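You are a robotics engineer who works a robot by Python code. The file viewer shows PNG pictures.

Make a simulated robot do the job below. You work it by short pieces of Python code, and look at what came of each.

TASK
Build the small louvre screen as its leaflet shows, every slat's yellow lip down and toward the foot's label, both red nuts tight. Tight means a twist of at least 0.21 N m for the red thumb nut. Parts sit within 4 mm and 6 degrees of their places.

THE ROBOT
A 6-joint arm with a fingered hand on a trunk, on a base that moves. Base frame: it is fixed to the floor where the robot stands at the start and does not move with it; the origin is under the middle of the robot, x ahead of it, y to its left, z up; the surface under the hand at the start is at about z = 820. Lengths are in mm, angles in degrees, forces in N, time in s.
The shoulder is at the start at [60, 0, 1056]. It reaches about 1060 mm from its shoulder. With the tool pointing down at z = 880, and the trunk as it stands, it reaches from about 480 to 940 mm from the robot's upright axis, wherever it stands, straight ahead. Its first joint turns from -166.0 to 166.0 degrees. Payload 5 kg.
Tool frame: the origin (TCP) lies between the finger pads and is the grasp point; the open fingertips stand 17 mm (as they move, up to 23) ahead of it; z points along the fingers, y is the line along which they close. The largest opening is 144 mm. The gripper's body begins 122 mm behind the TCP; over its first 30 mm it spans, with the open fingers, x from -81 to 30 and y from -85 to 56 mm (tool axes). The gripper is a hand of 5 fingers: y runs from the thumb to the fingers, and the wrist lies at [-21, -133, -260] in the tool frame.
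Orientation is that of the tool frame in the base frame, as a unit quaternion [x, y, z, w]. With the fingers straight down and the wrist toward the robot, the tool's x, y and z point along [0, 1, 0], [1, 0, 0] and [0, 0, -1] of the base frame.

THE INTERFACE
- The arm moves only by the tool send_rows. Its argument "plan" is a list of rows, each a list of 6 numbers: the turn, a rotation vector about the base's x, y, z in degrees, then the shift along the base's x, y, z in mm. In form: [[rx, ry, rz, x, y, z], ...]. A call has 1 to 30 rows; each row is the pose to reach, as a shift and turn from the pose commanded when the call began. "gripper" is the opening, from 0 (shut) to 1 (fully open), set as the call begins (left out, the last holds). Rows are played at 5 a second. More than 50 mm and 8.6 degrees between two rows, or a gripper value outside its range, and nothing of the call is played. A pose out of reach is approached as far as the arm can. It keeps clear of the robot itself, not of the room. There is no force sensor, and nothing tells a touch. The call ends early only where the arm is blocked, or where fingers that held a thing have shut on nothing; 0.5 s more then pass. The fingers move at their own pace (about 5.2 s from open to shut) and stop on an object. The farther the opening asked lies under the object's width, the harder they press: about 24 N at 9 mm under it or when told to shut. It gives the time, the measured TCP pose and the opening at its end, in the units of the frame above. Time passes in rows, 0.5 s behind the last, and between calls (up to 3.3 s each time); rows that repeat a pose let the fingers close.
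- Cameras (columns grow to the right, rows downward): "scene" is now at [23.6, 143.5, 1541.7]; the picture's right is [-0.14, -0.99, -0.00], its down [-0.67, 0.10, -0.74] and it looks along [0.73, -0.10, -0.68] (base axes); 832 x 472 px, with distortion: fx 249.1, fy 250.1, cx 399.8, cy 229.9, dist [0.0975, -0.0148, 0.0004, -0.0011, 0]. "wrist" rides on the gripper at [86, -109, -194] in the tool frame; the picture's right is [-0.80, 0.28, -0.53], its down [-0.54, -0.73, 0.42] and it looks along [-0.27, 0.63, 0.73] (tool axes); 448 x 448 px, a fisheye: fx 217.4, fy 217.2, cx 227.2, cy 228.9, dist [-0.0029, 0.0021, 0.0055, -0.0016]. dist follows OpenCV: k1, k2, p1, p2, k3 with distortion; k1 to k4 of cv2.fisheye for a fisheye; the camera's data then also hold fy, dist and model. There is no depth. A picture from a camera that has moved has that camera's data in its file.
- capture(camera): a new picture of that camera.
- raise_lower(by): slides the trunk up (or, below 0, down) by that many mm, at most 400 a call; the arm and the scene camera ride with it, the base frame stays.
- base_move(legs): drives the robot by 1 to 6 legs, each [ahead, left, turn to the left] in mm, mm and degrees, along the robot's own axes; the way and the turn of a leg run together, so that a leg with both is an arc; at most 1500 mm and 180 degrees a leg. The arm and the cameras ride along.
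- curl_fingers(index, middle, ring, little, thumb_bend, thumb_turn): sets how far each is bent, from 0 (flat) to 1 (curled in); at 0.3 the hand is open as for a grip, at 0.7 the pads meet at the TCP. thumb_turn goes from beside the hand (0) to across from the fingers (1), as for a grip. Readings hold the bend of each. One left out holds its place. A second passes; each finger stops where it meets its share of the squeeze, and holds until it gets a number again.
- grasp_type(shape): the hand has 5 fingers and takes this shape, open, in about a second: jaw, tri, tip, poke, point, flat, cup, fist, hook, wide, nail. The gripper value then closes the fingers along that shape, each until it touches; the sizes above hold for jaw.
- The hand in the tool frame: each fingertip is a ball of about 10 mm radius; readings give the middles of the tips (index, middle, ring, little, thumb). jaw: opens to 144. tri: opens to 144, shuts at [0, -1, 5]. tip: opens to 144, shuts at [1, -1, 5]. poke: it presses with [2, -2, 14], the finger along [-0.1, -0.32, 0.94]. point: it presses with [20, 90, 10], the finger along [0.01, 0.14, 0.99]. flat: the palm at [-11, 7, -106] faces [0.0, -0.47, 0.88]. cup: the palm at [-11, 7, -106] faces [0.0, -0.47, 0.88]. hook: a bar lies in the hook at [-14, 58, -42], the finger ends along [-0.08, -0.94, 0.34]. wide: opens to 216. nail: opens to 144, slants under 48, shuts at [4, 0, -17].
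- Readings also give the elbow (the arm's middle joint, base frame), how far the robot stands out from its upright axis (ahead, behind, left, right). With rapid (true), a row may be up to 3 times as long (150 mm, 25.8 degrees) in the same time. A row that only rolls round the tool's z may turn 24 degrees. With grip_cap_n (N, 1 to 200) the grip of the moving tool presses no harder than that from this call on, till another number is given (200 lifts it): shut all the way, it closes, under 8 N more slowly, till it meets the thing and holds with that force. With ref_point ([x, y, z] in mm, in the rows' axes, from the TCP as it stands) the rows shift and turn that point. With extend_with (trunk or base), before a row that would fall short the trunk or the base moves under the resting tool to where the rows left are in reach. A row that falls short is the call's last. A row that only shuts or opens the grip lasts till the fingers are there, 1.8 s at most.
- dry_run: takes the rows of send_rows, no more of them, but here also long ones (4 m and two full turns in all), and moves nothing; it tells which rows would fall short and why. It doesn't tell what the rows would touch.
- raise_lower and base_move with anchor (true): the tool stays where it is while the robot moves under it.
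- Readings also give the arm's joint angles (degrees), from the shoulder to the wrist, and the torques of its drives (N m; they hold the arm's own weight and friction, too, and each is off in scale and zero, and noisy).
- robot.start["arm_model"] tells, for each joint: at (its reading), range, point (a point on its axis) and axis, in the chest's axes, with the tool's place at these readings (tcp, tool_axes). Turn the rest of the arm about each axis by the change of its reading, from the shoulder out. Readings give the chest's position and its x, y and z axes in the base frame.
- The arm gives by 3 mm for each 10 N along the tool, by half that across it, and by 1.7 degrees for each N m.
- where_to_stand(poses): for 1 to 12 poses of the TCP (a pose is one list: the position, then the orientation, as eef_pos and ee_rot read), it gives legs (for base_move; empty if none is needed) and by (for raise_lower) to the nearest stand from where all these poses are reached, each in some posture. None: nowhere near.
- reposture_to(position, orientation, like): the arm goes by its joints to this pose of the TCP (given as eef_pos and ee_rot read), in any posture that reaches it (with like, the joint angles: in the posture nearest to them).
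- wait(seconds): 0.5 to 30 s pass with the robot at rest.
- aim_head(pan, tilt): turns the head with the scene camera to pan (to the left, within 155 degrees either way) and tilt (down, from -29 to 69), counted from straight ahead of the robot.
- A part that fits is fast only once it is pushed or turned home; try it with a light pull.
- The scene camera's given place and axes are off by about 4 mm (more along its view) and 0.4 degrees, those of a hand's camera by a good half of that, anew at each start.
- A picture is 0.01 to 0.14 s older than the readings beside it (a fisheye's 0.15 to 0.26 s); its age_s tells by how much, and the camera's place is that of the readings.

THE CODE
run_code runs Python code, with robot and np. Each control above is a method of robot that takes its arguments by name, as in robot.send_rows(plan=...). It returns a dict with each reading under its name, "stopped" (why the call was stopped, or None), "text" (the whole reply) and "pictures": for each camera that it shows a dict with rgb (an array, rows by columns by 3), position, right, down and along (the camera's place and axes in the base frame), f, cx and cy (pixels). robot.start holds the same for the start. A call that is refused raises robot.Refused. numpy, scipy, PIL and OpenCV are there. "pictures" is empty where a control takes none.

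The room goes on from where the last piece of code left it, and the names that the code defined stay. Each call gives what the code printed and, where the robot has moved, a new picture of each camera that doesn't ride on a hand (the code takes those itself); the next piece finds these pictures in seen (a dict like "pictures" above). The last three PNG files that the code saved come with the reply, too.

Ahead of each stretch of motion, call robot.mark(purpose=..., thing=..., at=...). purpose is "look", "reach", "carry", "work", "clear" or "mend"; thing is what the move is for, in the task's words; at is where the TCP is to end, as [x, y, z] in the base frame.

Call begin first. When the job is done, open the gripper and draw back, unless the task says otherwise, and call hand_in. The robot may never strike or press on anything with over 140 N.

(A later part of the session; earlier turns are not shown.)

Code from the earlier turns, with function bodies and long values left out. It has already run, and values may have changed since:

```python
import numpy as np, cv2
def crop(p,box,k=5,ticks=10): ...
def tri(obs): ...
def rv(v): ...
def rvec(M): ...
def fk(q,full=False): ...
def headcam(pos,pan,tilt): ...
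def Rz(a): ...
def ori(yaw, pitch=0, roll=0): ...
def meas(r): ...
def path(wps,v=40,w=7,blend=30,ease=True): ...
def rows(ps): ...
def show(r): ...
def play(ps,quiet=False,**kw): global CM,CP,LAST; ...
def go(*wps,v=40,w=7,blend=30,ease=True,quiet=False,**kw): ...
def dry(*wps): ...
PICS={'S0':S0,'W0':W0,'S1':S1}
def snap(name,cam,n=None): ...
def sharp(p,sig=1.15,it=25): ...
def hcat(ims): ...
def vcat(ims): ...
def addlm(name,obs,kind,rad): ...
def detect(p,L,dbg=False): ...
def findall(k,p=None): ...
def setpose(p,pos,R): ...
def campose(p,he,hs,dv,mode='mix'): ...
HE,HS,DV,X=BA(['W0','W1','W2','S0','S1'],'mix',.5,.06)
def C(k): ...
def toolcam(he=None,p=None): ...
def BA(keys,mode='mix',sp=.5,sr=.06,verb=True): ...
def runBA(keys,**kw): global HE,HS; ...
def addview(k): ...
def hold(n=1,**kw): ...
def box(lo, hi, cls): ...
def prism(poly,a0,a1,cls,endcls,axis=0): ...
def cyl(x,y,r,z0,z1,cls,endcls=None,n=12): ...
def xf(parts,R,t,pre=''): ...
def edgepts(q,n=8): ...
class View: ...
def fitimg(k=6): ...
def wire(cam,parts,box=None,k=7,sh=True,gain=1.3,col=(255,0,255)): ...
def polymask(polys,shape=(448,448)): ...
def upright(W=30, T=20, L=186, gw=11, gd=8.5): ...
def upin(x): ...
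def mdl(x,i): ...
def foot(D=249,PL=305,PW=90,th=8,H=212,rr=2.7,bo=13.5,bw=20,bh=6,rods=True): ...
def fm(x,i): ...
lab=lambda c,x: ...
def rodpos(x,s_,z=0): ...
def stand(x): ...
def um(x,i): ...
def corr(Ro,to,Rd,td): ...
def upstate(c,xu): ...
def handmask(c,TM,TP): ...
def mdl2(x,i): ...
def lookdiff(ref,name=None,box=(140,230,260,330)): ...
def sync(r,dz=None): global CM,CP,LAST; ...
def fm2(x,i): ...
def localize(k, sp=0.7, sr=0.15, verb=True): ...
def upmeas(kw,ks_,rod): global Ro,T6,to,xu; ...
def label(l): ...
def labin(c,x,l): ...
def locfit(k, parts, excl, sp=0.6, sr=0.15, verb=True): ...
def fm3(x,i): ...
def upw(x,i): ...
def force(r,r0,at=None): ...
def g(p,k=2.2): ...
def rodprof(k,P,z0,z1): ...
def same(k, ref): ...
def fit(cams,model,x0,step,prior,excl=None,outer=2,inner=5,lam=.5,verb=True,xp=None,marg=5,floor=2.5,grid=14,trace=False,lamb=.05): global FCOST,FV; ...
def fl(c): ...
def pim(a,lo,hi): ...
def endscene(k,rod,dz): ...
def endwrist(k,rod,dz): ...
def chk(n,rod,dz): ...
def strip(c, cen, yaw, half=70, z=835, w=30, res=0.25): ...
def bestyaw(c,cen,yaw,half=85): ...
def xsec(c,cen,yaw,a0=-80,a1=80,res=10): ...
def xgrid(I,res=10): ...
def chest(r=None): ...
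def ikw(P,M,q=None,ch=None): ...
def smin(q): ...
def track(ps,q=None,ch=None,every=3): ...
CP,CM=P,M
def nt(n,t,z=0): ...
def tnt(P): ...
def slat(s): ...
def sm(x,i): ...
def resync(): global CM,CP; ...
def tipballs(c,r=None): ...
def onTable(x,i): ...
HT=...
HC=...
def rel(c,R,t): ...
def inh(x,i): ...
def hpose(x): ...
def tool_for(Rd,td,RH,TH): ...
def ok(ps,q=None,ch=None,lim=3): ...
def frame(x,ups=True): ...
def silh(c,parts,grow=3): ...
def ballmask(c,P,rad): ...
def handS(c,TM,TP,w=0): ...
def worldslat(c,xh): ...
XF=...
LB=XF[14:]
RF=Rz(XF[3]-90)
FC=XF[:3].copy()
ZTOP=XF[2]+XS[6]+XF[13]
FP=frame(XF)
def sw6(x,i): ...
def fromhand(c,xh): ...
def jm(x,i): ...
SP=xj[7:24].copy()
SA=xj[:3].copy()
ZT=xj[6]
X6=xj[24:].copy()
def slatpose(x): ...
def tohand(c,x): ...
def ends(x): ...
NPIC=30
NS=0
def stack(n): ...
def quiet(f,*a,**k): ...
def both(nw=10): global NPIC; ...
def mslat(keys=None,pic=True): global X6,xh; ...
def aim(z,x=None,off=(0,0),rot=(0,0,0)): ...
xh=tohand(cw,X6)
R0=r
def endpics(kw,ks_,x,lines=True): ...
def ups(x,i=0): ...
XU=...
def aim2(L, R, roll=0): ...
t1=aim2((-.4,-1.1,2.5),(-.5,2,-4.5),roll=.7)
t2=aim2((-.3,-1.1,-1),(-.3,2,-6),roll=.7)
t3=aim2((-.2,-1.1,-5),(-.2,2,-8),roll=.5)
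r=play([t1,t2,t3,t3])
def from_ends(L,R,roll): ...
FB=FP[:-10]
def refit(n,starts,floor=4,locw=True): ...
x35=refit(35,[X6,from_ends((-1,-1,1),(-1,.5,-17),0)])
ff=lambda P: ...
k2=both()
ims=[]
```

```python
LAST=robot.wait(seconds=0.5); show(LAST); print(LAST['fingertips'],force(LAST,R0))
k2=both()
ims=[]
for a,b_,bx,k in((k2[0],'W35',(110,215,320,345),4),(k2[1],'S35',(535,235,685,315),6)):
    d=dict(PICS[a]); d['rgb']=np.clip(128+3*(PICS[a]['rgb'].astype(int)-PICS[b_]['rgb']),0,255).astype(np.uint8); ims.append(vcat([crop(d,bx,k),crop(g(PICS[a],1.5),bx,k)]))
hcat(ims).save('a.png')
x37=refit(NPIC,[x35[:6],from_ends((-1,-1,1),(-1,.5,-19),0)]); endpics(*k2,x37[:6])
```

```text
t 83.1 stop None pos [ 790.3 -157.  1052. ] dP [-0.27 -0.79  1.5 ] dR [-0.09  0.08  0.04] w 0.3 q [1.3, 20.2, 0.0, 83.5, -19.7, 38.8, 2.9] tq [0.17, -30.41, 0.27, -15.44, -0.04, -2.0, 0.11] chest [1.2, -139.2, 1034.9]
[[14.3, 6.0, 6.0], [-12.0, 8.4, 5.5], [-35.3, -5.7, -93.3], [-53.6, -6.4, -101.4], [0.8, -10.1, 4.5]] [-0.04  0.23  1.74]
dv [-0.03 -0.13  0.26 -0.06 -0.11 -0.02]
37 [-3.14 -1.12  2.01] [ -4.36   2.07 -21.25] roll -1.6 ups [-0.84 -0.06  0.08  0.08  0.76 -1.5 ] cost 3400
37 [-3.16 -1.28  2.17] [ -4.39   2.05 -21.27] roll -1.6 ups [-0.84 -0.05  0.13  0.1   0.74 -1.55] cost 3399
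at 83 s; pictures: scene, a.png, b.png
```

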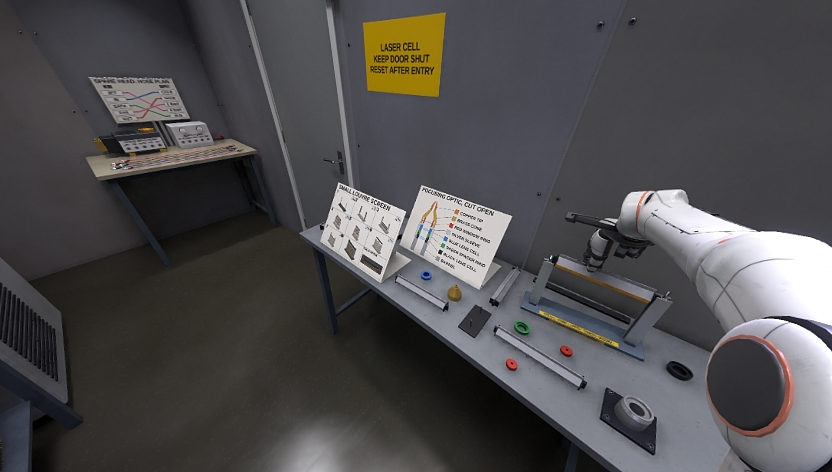

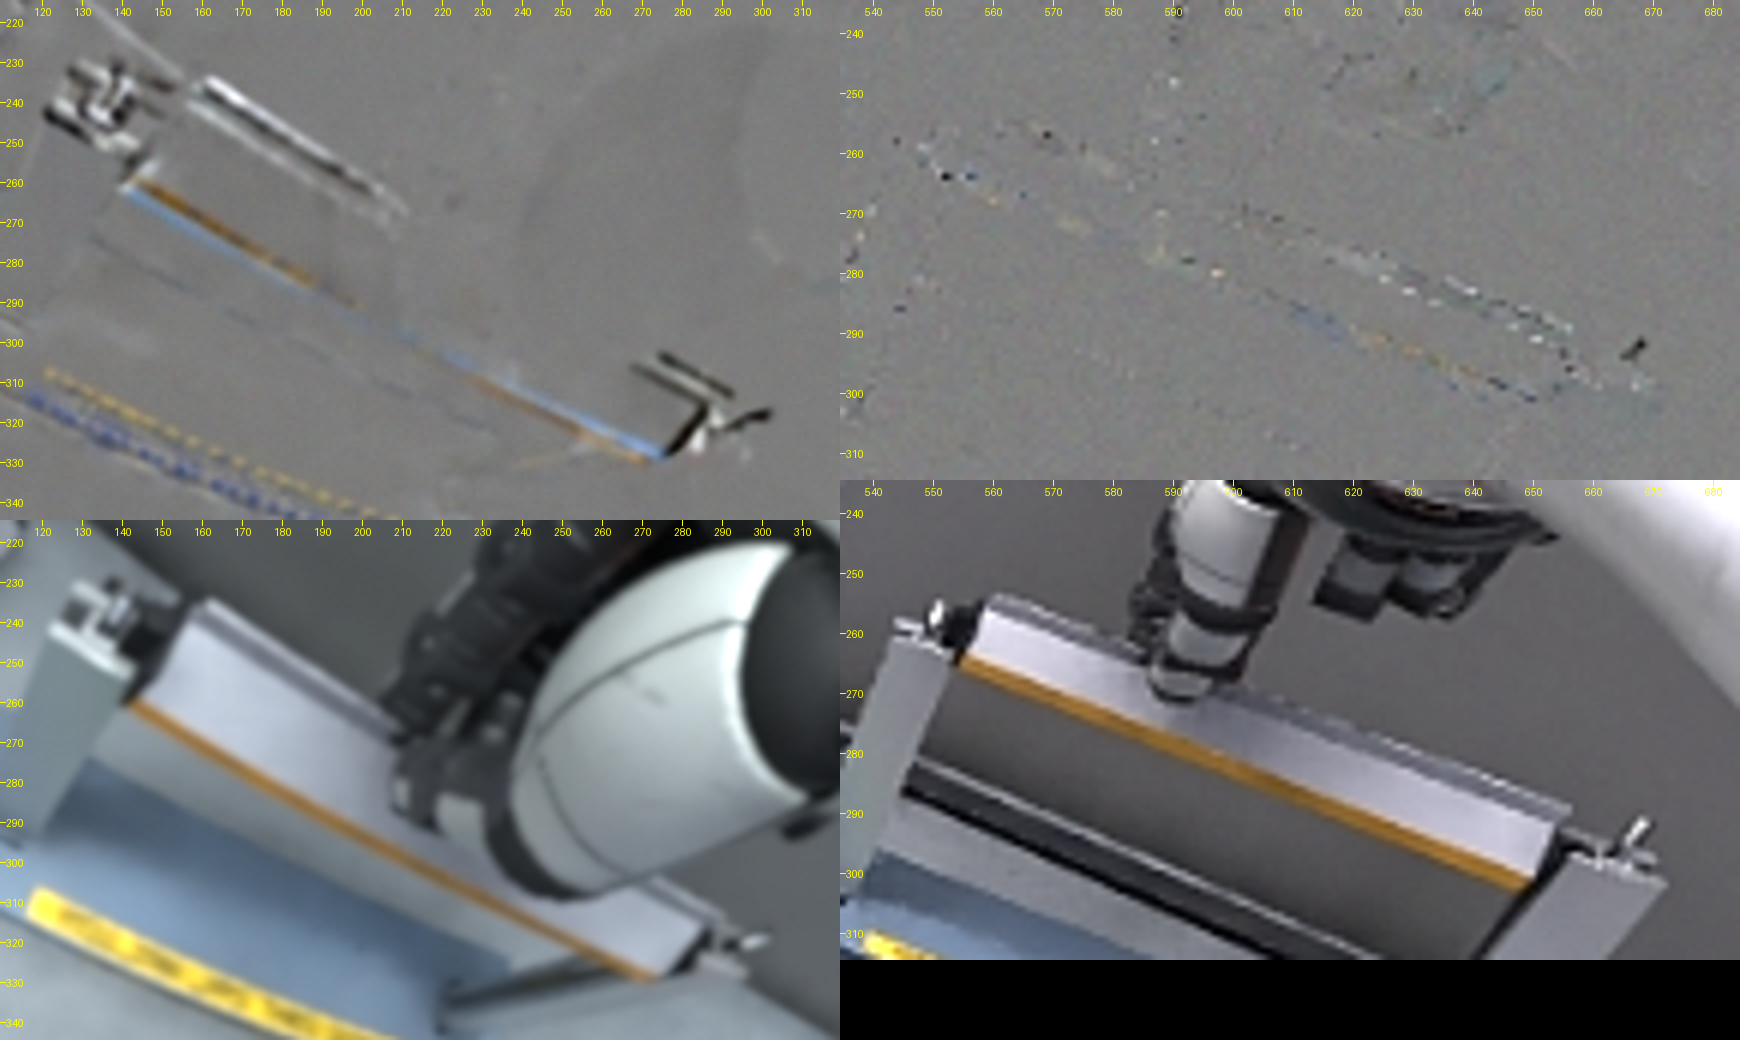

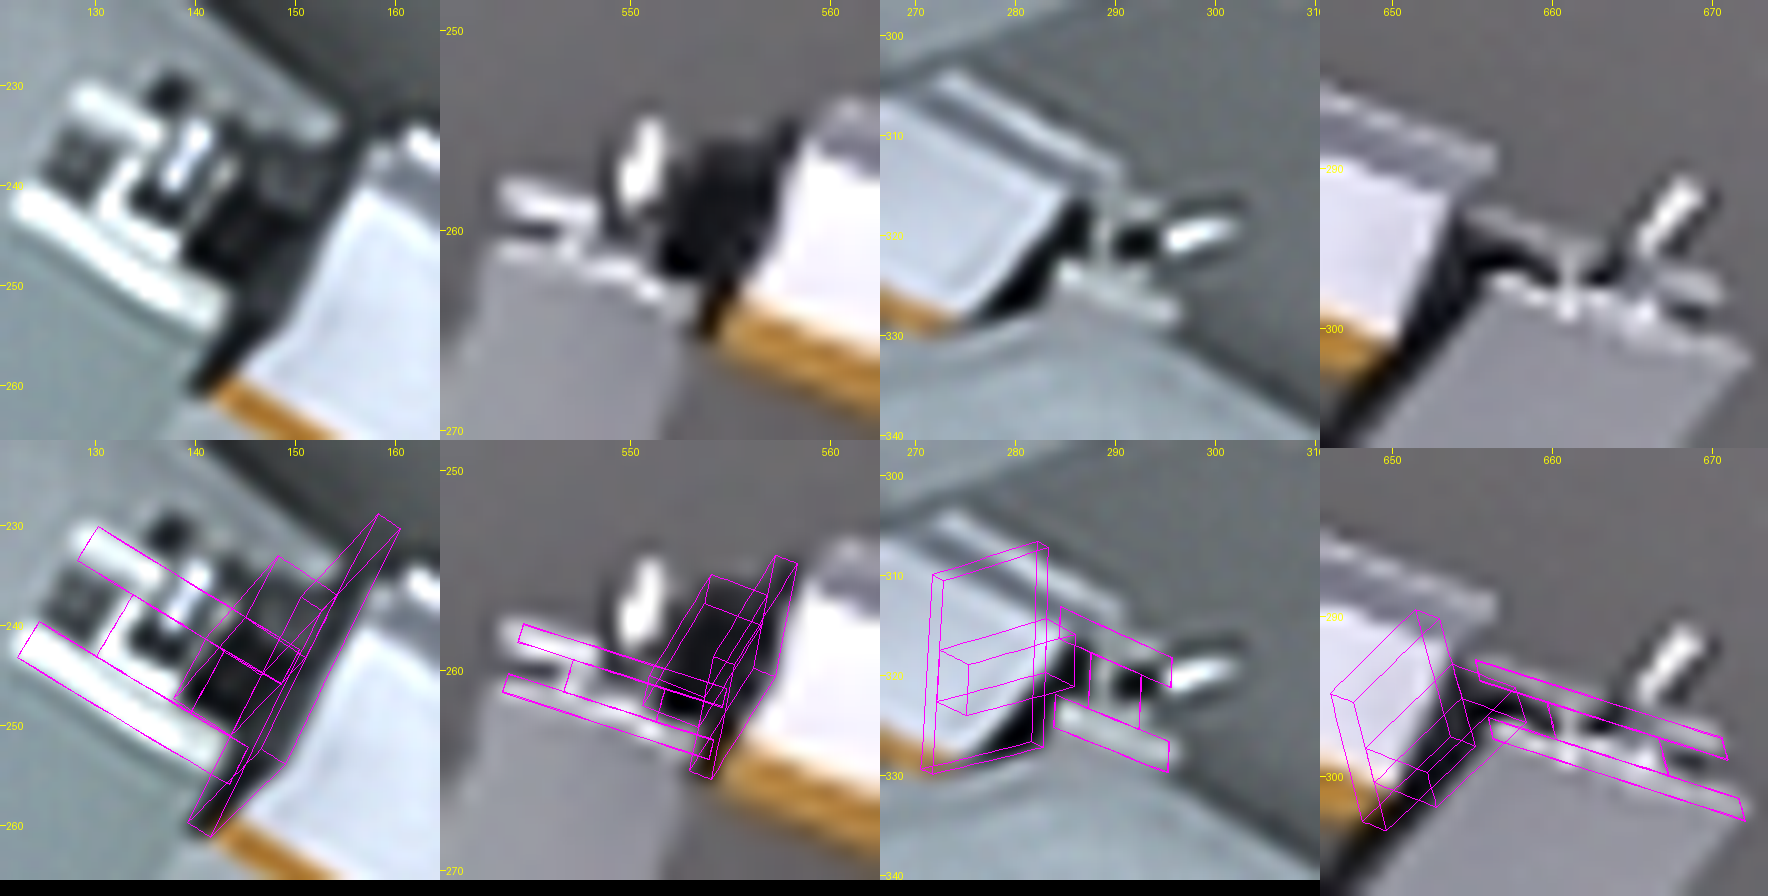

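```python
robot.mark(purpose='mend',thing='first slat',at=[791,-157,1050])
X6=x37[:6].copy()
def settle():
    global LAST
    LAST=robot.wait(seconds=0.5); return LAST
def track6(x0,pic=True):
    global X6,xh,XUU
    k2=both(); x=refit(NPIC,[x0]); X6=x[:6].copy(); XUU=x[6:]; xh=tohand(C(k2[0]),X6); print('xh',xh)
    if pic: endpics(*k2,X6)
t1=aim2((-2,-.8,3.5),(-3,2,-14),-1); t2=aim2((-.6,-.2,3.5),(-1,2,-7),-.5); t3=aim2((.5,.4,3.5),(.5,2,-2.5),0)
r=play([t1,t2,t3]); settle(); print(force(LAST,R0))
track6(from_ends((.5,.4,3.5),(.5,2,-2.5),0))
```

```text
t 84.0 stop None pos [ 791.7 -155.7 1058.4] dP [ 1.33  1.64 -0.06] dR [-0.21 -0.03  0.08] w 0.3 q [-0.8, 19.2, 0.0, 84.6, -29.4, 38.3, 10.0] tq [0.45, -31.25, 0.28, -16.55, -0.37, -2.04, 0.26] chest [1.3, -138.9, 1034.8]
[-0.26  1.29  0.38]
dv [-0.47 -0.38 -0.34  0.05 -0.03 -0.04]
38 [ 2.43  1.53 -2.82] [2.31 2.21 4.46] roll 0.7 ups [-0.45  0.22  1.74  0.31  0.63 -1.89] cost 3377
xh [-28.72  -0.98  22.22   7.58   3.5   -3.25]
at 85 s; pictures: scene, b.png
```

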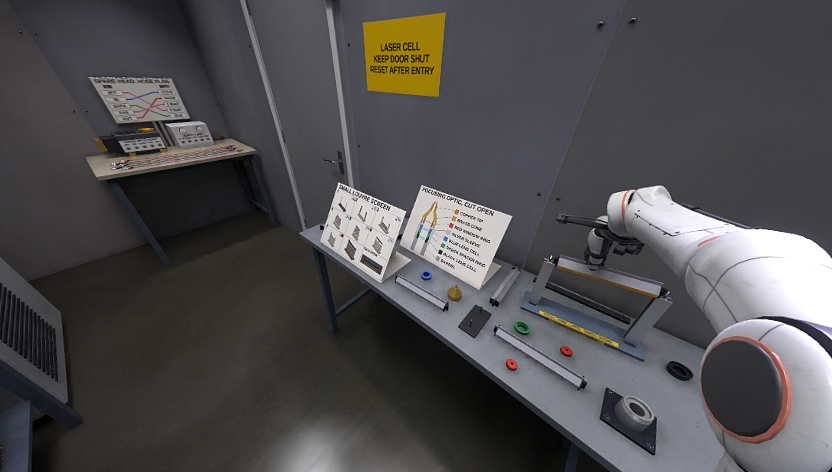

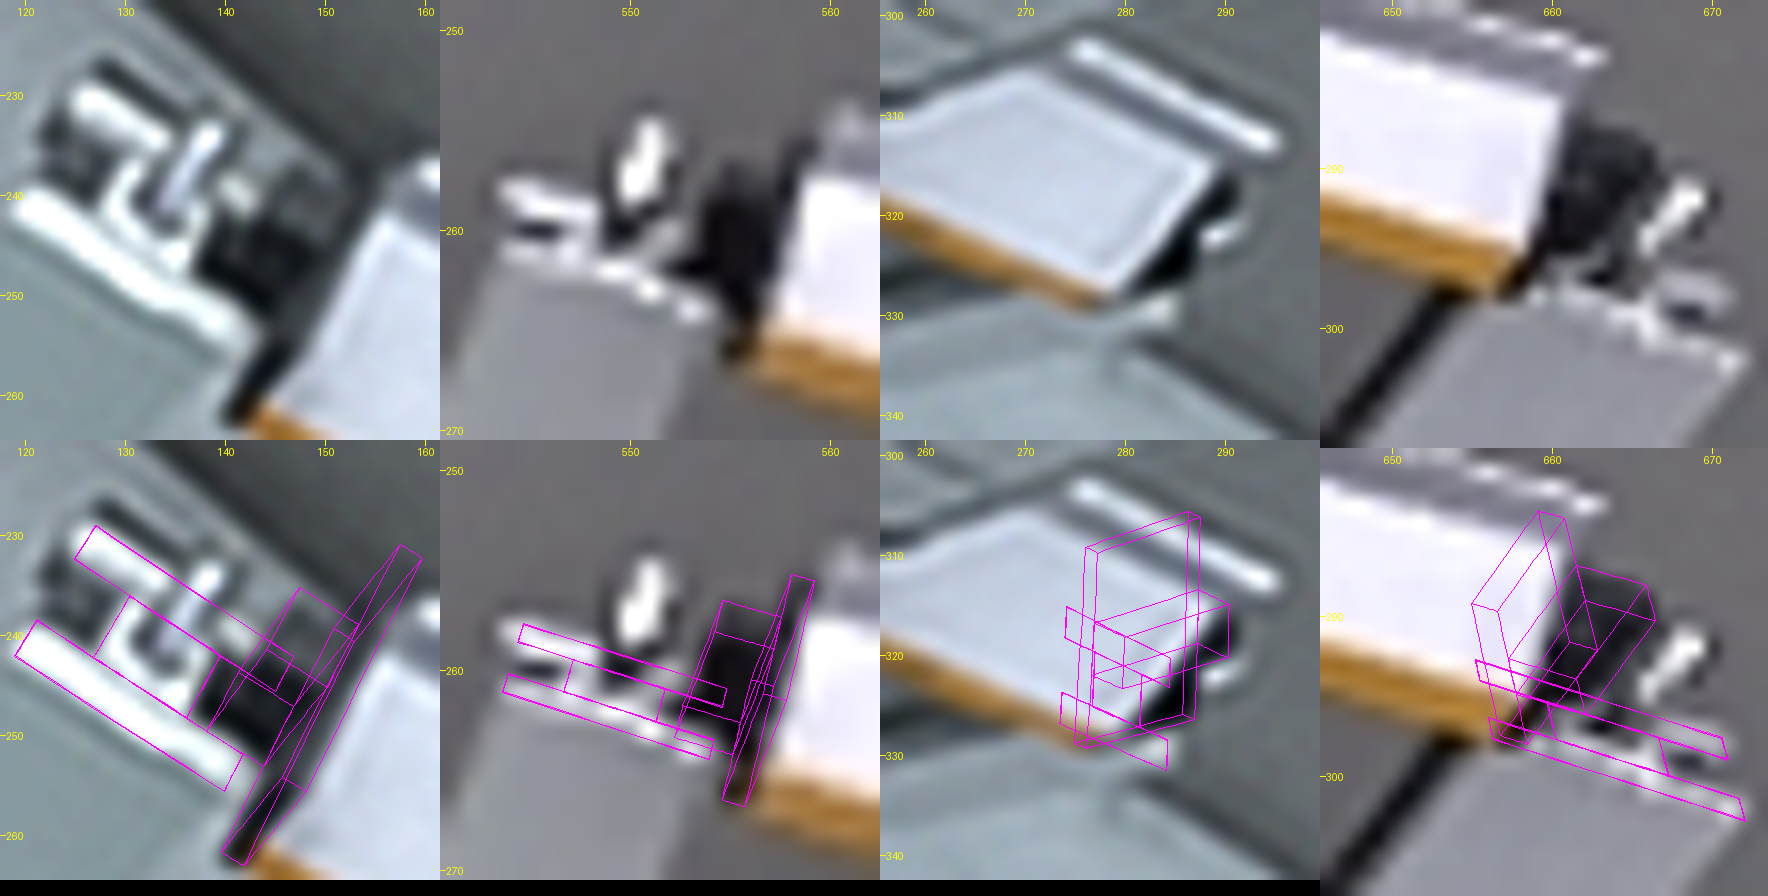

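```python
t1=aim2((0,1.5,-2.8),(0,1.9,4.5),.3); t2=aim2((0,1.5,-4),(0,1.9,1),.3); t3=aim2((0,1.5,-6),(0,1.9,-3),.3)
r=play([t1,t1,t2,t3]); settle(); print(force(LAST,R0))
track6(from_ends((0,1.5,-6),(0,1.9,-3),.3))
```

```text
t 85.7 stop None pos [ 790.5 -156.4 1054. ] dP [-0.15 -0.67  0.29] dR [-0.23  0.05  0.3 ] w 0.3 q [-0.4, 19.5, 0.0, 84.6, -27.6, 38.1, 9.2] tq [-0.04, -31.98, 0.26, -16.47, -0.42, -2.17, 0.23] chest [1.3, -139.1, 1034.9]
[ 0.27  1.13 -0.08]
dv [-0.35 -0.43  0.05  0.1  -0.11 -0.06]
39 [ 0.69  1.16 -4.91] [ 0.67  1.54 -1.84] roll 0.8 ups [-0.04 -0.33  1.58  0.28  0.62 -1.77] cost 3496
xh [-28.54  -1.3   21.48   7.06   3.48  -3.15]
at 86 s; pictures: scene, b.png
```

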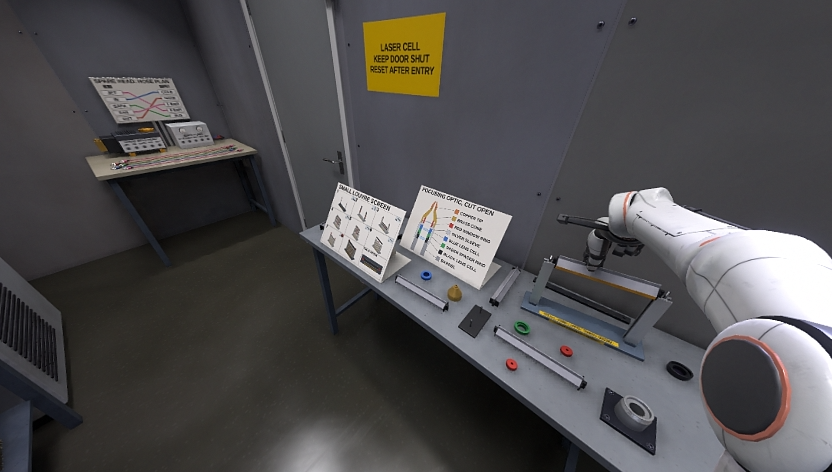

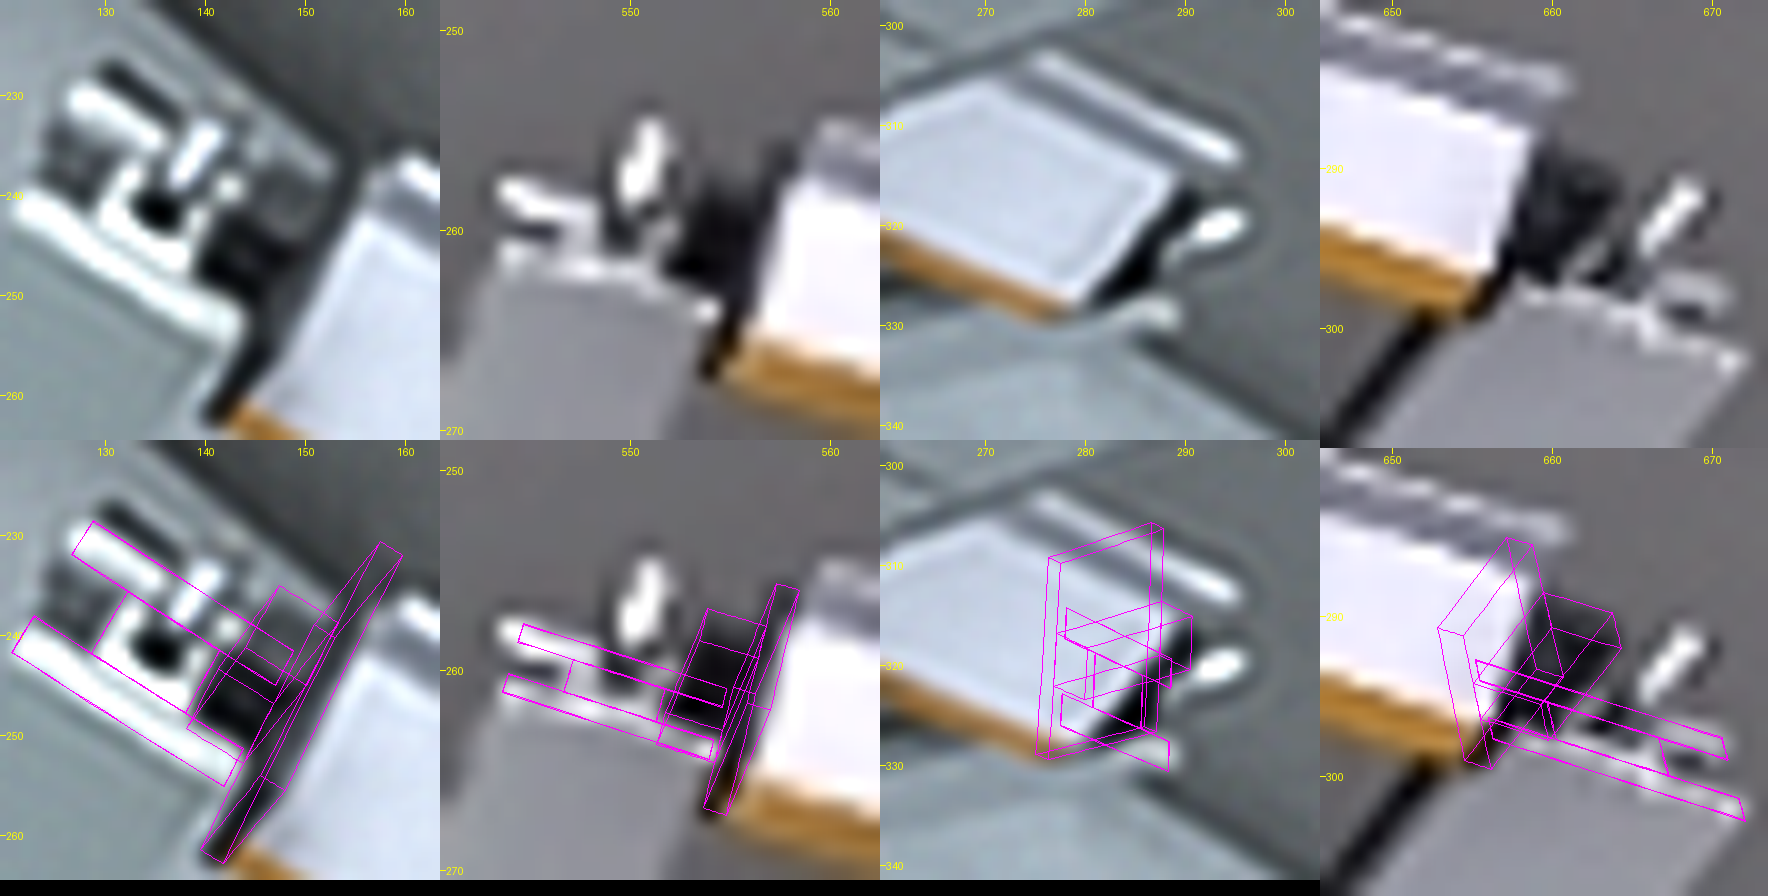

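```python
robot.mark(purpose='carry',thing='first slat',at=[791,-156,874])
t1=aim2((.2,1.5,-12),(.2,1.7,-12),0); t2=aim2((.2,1.5,-45),(.2,1.7,-45),0); tb=aim2((.2,1.5,-183),(.2,1.7,-183),0)
ok(path([t1,t2,tb],v=12))
r=go(t1,t2,v=8,blend=3); settle(); print(force(LAST,R0))
track6(from_ends((.2,1.5,-45),(.2,1.7,-45),0),pic=False)
hcat([wire(C('W%d'%NPIC),sw6(X6,0)[1:],k=5),wire(C('S%d'%NPIC),sw6(X6,0)[1:],k=6)]).save('a.png')
```

```text
plan n 17 err 0.0 smin 22 dq 3 margin 51 end [  0.  30.   0.  96. -42.  16.  38.]
t 88.0 stop None pos [ 791.7 -155.4 1012.5] dP [0.21 0.46 0.  ] dR [-0.36  0.05  0.13] w 0.3 q [-0.1, 21.3, 0.0, 87.6, -26.9, 33.2, 11.9] tq [0.06, -31.55, 0.06, -16.72, -0.24, -1.91, 0.31] chest [1.4, -139.1, 1034.9]
[ 0.46  0.39 -0.27]
dv [ 0.22 -0.55  0.02 -0.01 -0.02  0.  ]
40 [  0.65   2.67 -47.65] [  0.61   1.45 -43.42] roll -0.0 ups [-0.5   0.2   1.77  0.39  0.49 -1.06] cost 3947
xh [-28.93  -1.31  21.63   7.13   2.47  -2.77]
at 88 s; pictures: scene, a.png
```

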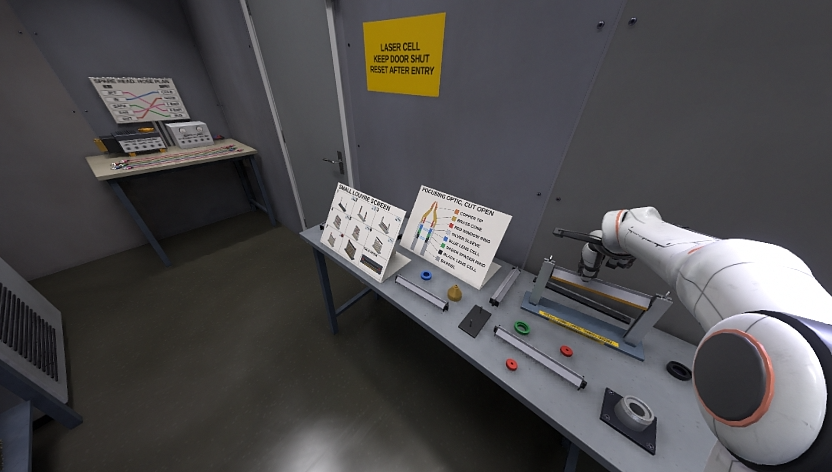

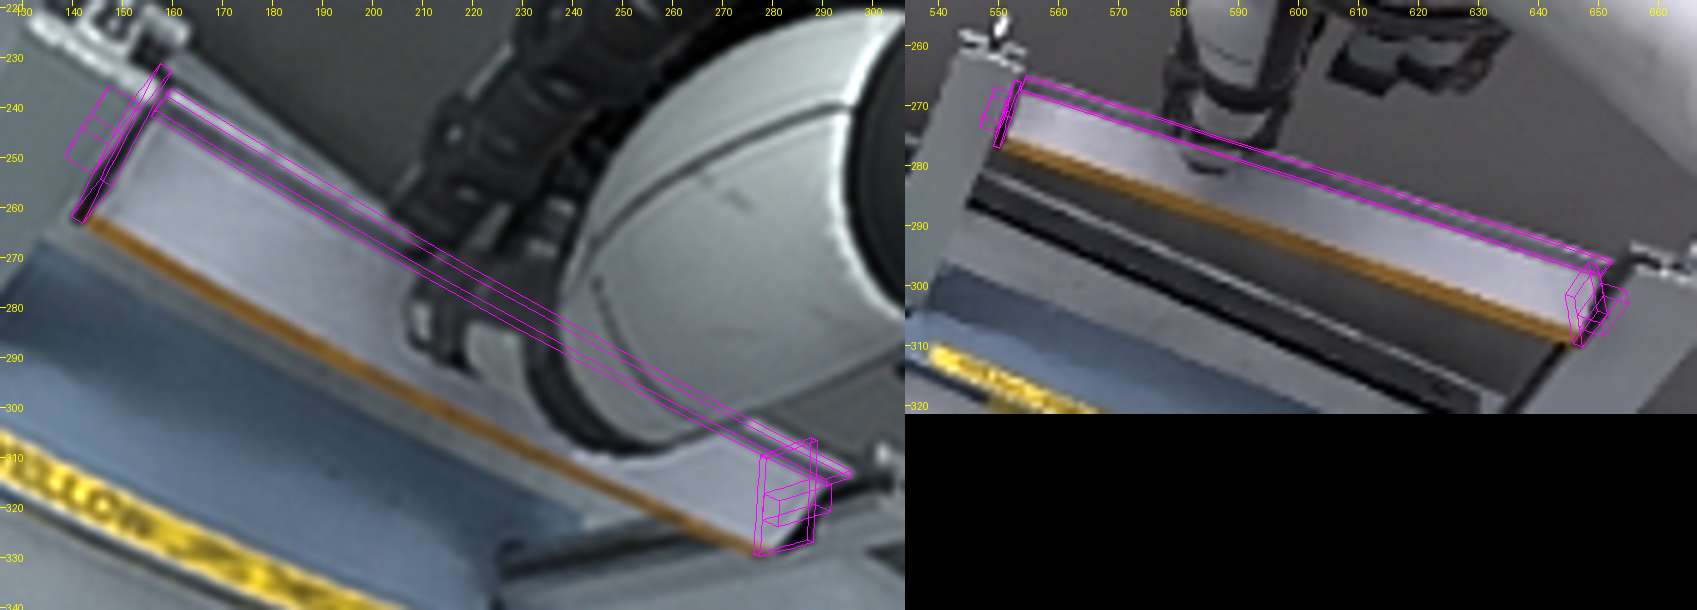

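```python
P=CP+RF@[-.5,-.2,0]; 
r=go((P+[0,0,-10],None),(P+[0,0,-130],None),v=16); R1=r; print(force(r,R0))
r=go((P+[0,0,-139],None),v=4,ease=False); print(force(r,R1)); settle()
track6(from_ends((.2,1.5,-182.5),(.2,1.7,-182.5),0),pic=False)
hcat([wire(C('W%d'%NPIC),sw6(X6,0)[1:],k=5),wire(C('S%d'%NPIC),sw6(X6,0)[1:],k=6)]).save('a.png')
```

```text
t 90.8 stop None pos [ 792.3 -156.1  882.1] dP [ 0.96 -0.76 -0.4 ] dR [-0.36  0.05  0.13] w 0.3 q [-0.1, 29.0, 0.0, 95.6, -41.2, 16.8, 36.0] tq [-0.17, -33.52, 0.11, -14.6, -0.24, -1.7, 0.31] chest [1.5, -139.1, 1034.9]
[ 4.   -0.17 -1.63]
t 91.6 stop None pos [ 791.6 -155.1  874.9] dP [0.26 0.24 1.4 ] dR [-0.14 -0.2   0.31] w 0.3 q [-0.1, 29.7, 0.0, 95.8, -43.3, 15.9, 38.6] tq [0.91, -32.74, 0.03, -14.0, -0.19, -1.2, 0.18] chest [1.4, -139.1, 1034.9]
[ 2.15  0.98 -0.01]
dv [ 0.35  0.52  0.77 -0.02  0.03 -0.06]
41 [  -0.95    2.25 -185.12] [  -0.97    0.22 -182.29] roll -2.1 ups [-0.47  2.56 -0.32  0.08  0.67 -1.03] cost 6246
xh [-28.53  -1.39  22.24   9.21   2.77  -2.68]
at 92 s; pictures: scene, a.png
```

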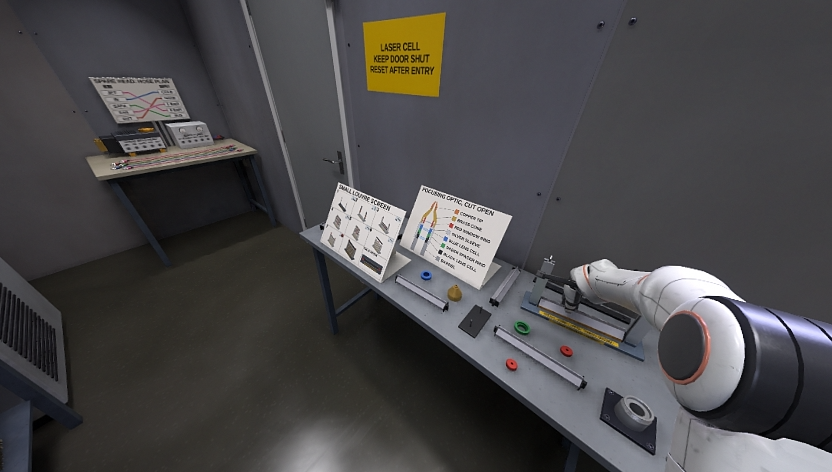

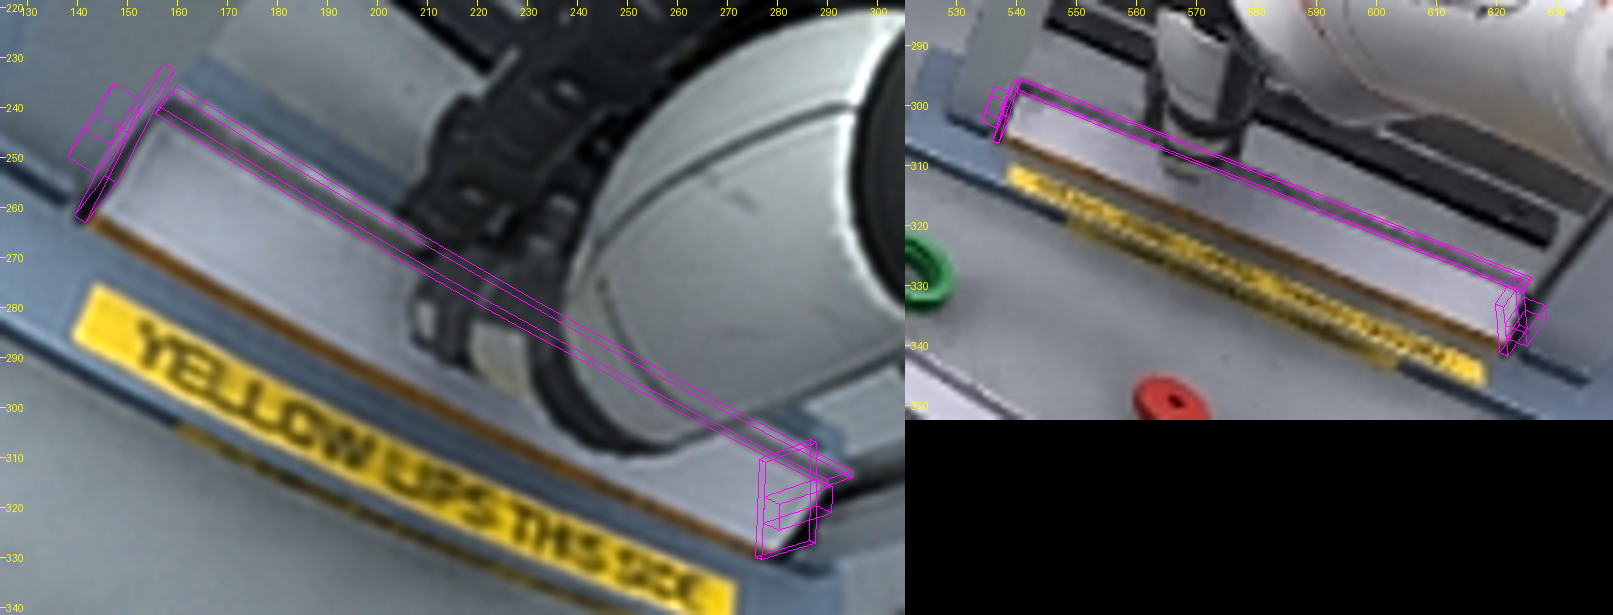

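```python
robot.mark(purpose='clear',thing='first slat',at=[791,-160,930])
r=hold(1,gripper=0.16); NS=1; PITCH=23.
MA=ori(SA[2]-360,4); GA=np.array([SA[0],SA[1],860.5])+MA@[8,0,0]; GA[2]=860.5
P=CP.copy()
ps=path([(P+[0,-5,55],ori(-9,4)),([690,-160,960],ori(-30,4)),([620,-110,965],ori(-110,4)),(GA+[0,0,75],ori(-185,4)),(GA+[0,0,24],MA)],v=35,w=8.3,blend=25); qs=track(ps,every=2)
def armpts(q,ch=None):
    cp,cR=ch or chest(); return fk(q,True)[2]@cR.T+cp
print(armpts(qs[-1]).round()); print(armpts(ikw(GA,MA,qs[-1])[0]).round())
print(robot.dry_run(plan=rows(ps[:30]))['text'])
```

```text
t 93.8 stop None pos [ 791.5 -155.5  874.4] dP [ 0.16 -0.16  0.9 ] dR [-0.38 -0.1   0.29] w 23.2 q [-0.1, 29.7, 0.0, 95.8, -43.6, 16.0, 38.9] tq [0.21, -33.34, -0.02, -14.38, -0.2, -1.39, 0.29] chest [1.4, -139.1, 1034.9]
0 [ 791. -157.  891.] [  1.  29.   0.  94. -32.  19.  27.] err 0.0 dq 12.0 smin 27
2 [ 761. -160.  938.] [  0.  22.   0.  96. -32.  27.  28.] err 0.0 dq 16.0 smin 39
4 [ 698. -159.  957.] [ -4.  13.   0. 106. -52.  37.  54.] err 0.0 dq 11.0 smin 50
6 [ 677. -150.  961.] [ -9.  13.   0. 105. -62.  54.  70.] err 0.0 dq 9.0 smin 69
8 [ 662. -140.  962.] [-13.  17.   0. 100. -66.  71.  78.] err 0.0 dq 9.0 smin 79
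10 [ 648. -130.  963.] [-16.  22.   0.  93. -69.  88.  84.] err 0.0 dq 8.0 smin 77
12 [ 633. -119.  964.] [-17.  27.   0.  85. -71. 105.  88.] err 0.0 dq 8.0 smin 70
14 [ 620. -110.  964.] [-17.  32.   0.  78. -72. 120.  90.] err 0.0 dq 8.0 smin 61
16 [ 613. -104.  958.] [-15.  37.   0.  70. -74. 134.  93.] err 0.0 dq 7.0 smin 49
18 [606. -99. 952.] [-12.  42.   0.  63. -76. 148.  96.] err 0.0 dq 6.0 smin 36
20 [600. -94. 945.] [-10.  45.   0.  60. -75. 157. 102.] err 0.0 dq 4.0 smin 26
22 [593. -88. 939.] [ -6.  45.   0.  59. -65. 157. 116.] err 0.0 dq 8.0 smin 26
24 [590. -86. 898.] [ -4.  46.   0.  63. -45. 142. 139.] err 0.0 dq 12.0 smin 42
25 [590. -86. 884.] [ -3.  47.   0.  64. -41. 139. 143.] err 0.0 dq 4.0 smin 45
[[  61. -139.  863.]
 [  61. -139. 1035.]
 [ 347. -123. 1247.]
 [ 483. -115. 1236.]
 [ 742. -100. 1135.]
 [ 698.  -90. 1082.]]
[[  61. -139.  863.]
 [  61. -139. 1035.]
 [ 352. -122. 1240.]
 [ 487. -115. 1223.]
 [ 742. -100. 1111.]
 [ 698.  -90. 1058.]]
would fall short: row 25, 26 (row 25: joint 6 at its end (1 is at the shoulder); short by 4.0 mm and 45.0 degrees; another posture of the arm reaches the last pose; with extend_with the robot looks for a place from which the rows are in reach)
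fingertips at the last pose, as now bent (base frame): [[567.0, -94.0, 880.0], [572.0, -69.0, 881.0], [613.0, -56.0, 964.0], [618.0, -39.0, 973.0], [613.0, -91.0, 879.0]]
at 94 s; pictures: scene
```

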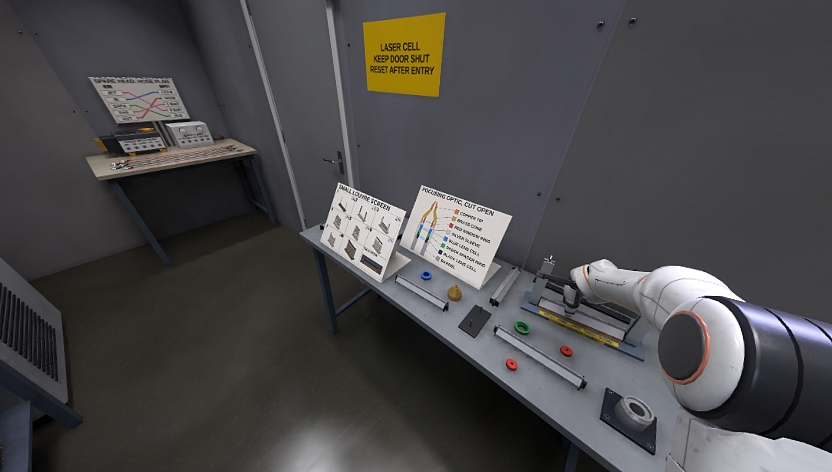

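```python
def rows(ps):
    out=[]; prev=np.zeros(3)
    for P,M in ps:
        v=rvec(M@CM.T); n=np.linalg.norm(v)
        if n>90:
            v2=v*(1-360/n)
            if np.linalg.norm(v2-prev)<np.linalg.norm(v-prev): v=v2
        prev=v; out.append([float(a) for a in np.r_[v,P-CP]])
    return out
def safe(ps):
    ok(ps); txt=robot.dry_run(plan=rows(ps[:30]))['text']
    assert txt.startswith('every row'),txt
    return ps
ps=safe(path([(P+[0,-5,55],ori(-9,4)),([690,-160,945],ori(-30,4)),([620,-110,940],ori(-110,4)),(GA+[0,0,52],ori(-180,4)),(GA+[0,0,24],MA)],v=35,w=8.2,blend=25))
robot.mark(purpose='reach',thing='second slat',at=[float(a) for a in GA.round()])
r=play(ps); settle()
kw,ks_=both(15); c=C(kw)
xt,sd=fit([c],onTable,np.r_[SA,ZT],[.5,.5,.2,.5],[2,2,1,2],excl=[HT]); print((tipballs(c)-[xt[0],xt[1],xt[3]])@Rz(xt[2]-90),DV[kw])
wire(c,onTable(xt,0),box=(90,190,300,350),k=8).save('a.png'); crop(g(PICS[ks_],1.4),(480,200,700,400),6).save('b.png')
```

```text
plan n 26 err 0.0 smin 27 dq 17 margin 14 end [ -3.  47.   0.  64. -41. 139. 143.]
t 99.5 stop None pos [590.6 -85.4 884.3] dP [ 0.23  0.64 -0.2 ] dR [0.03 0.08 0.03] w 23.1 q [-3.1, 47.1, 0.0, 64.1, -41.6, 138.7, 143.4] tq [0.47, -35.04, -0.02, -10.33, 0.8, 1.91, 0.19] chest [1.5, -138.9, 1034.9]
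x [592.13 -78.13 166.4  821.38] 
sd [0.04 0.05 0.02 0.08] 
last 0.02 cost 1470.7 [2.5]
[[-23.02  20.64  58.88]
 [  2.87  21.99  59.02]
 [ 25.23 -15.73 139.81]
 [ 42.66 -18.74 148.99]
 [ -9.51 -23.73  57.32]] [ 0.42 -1.39 -0.6  -0.13  0.03 -0.09]
at 100 s; pictures: scene, a.png, b.png
```

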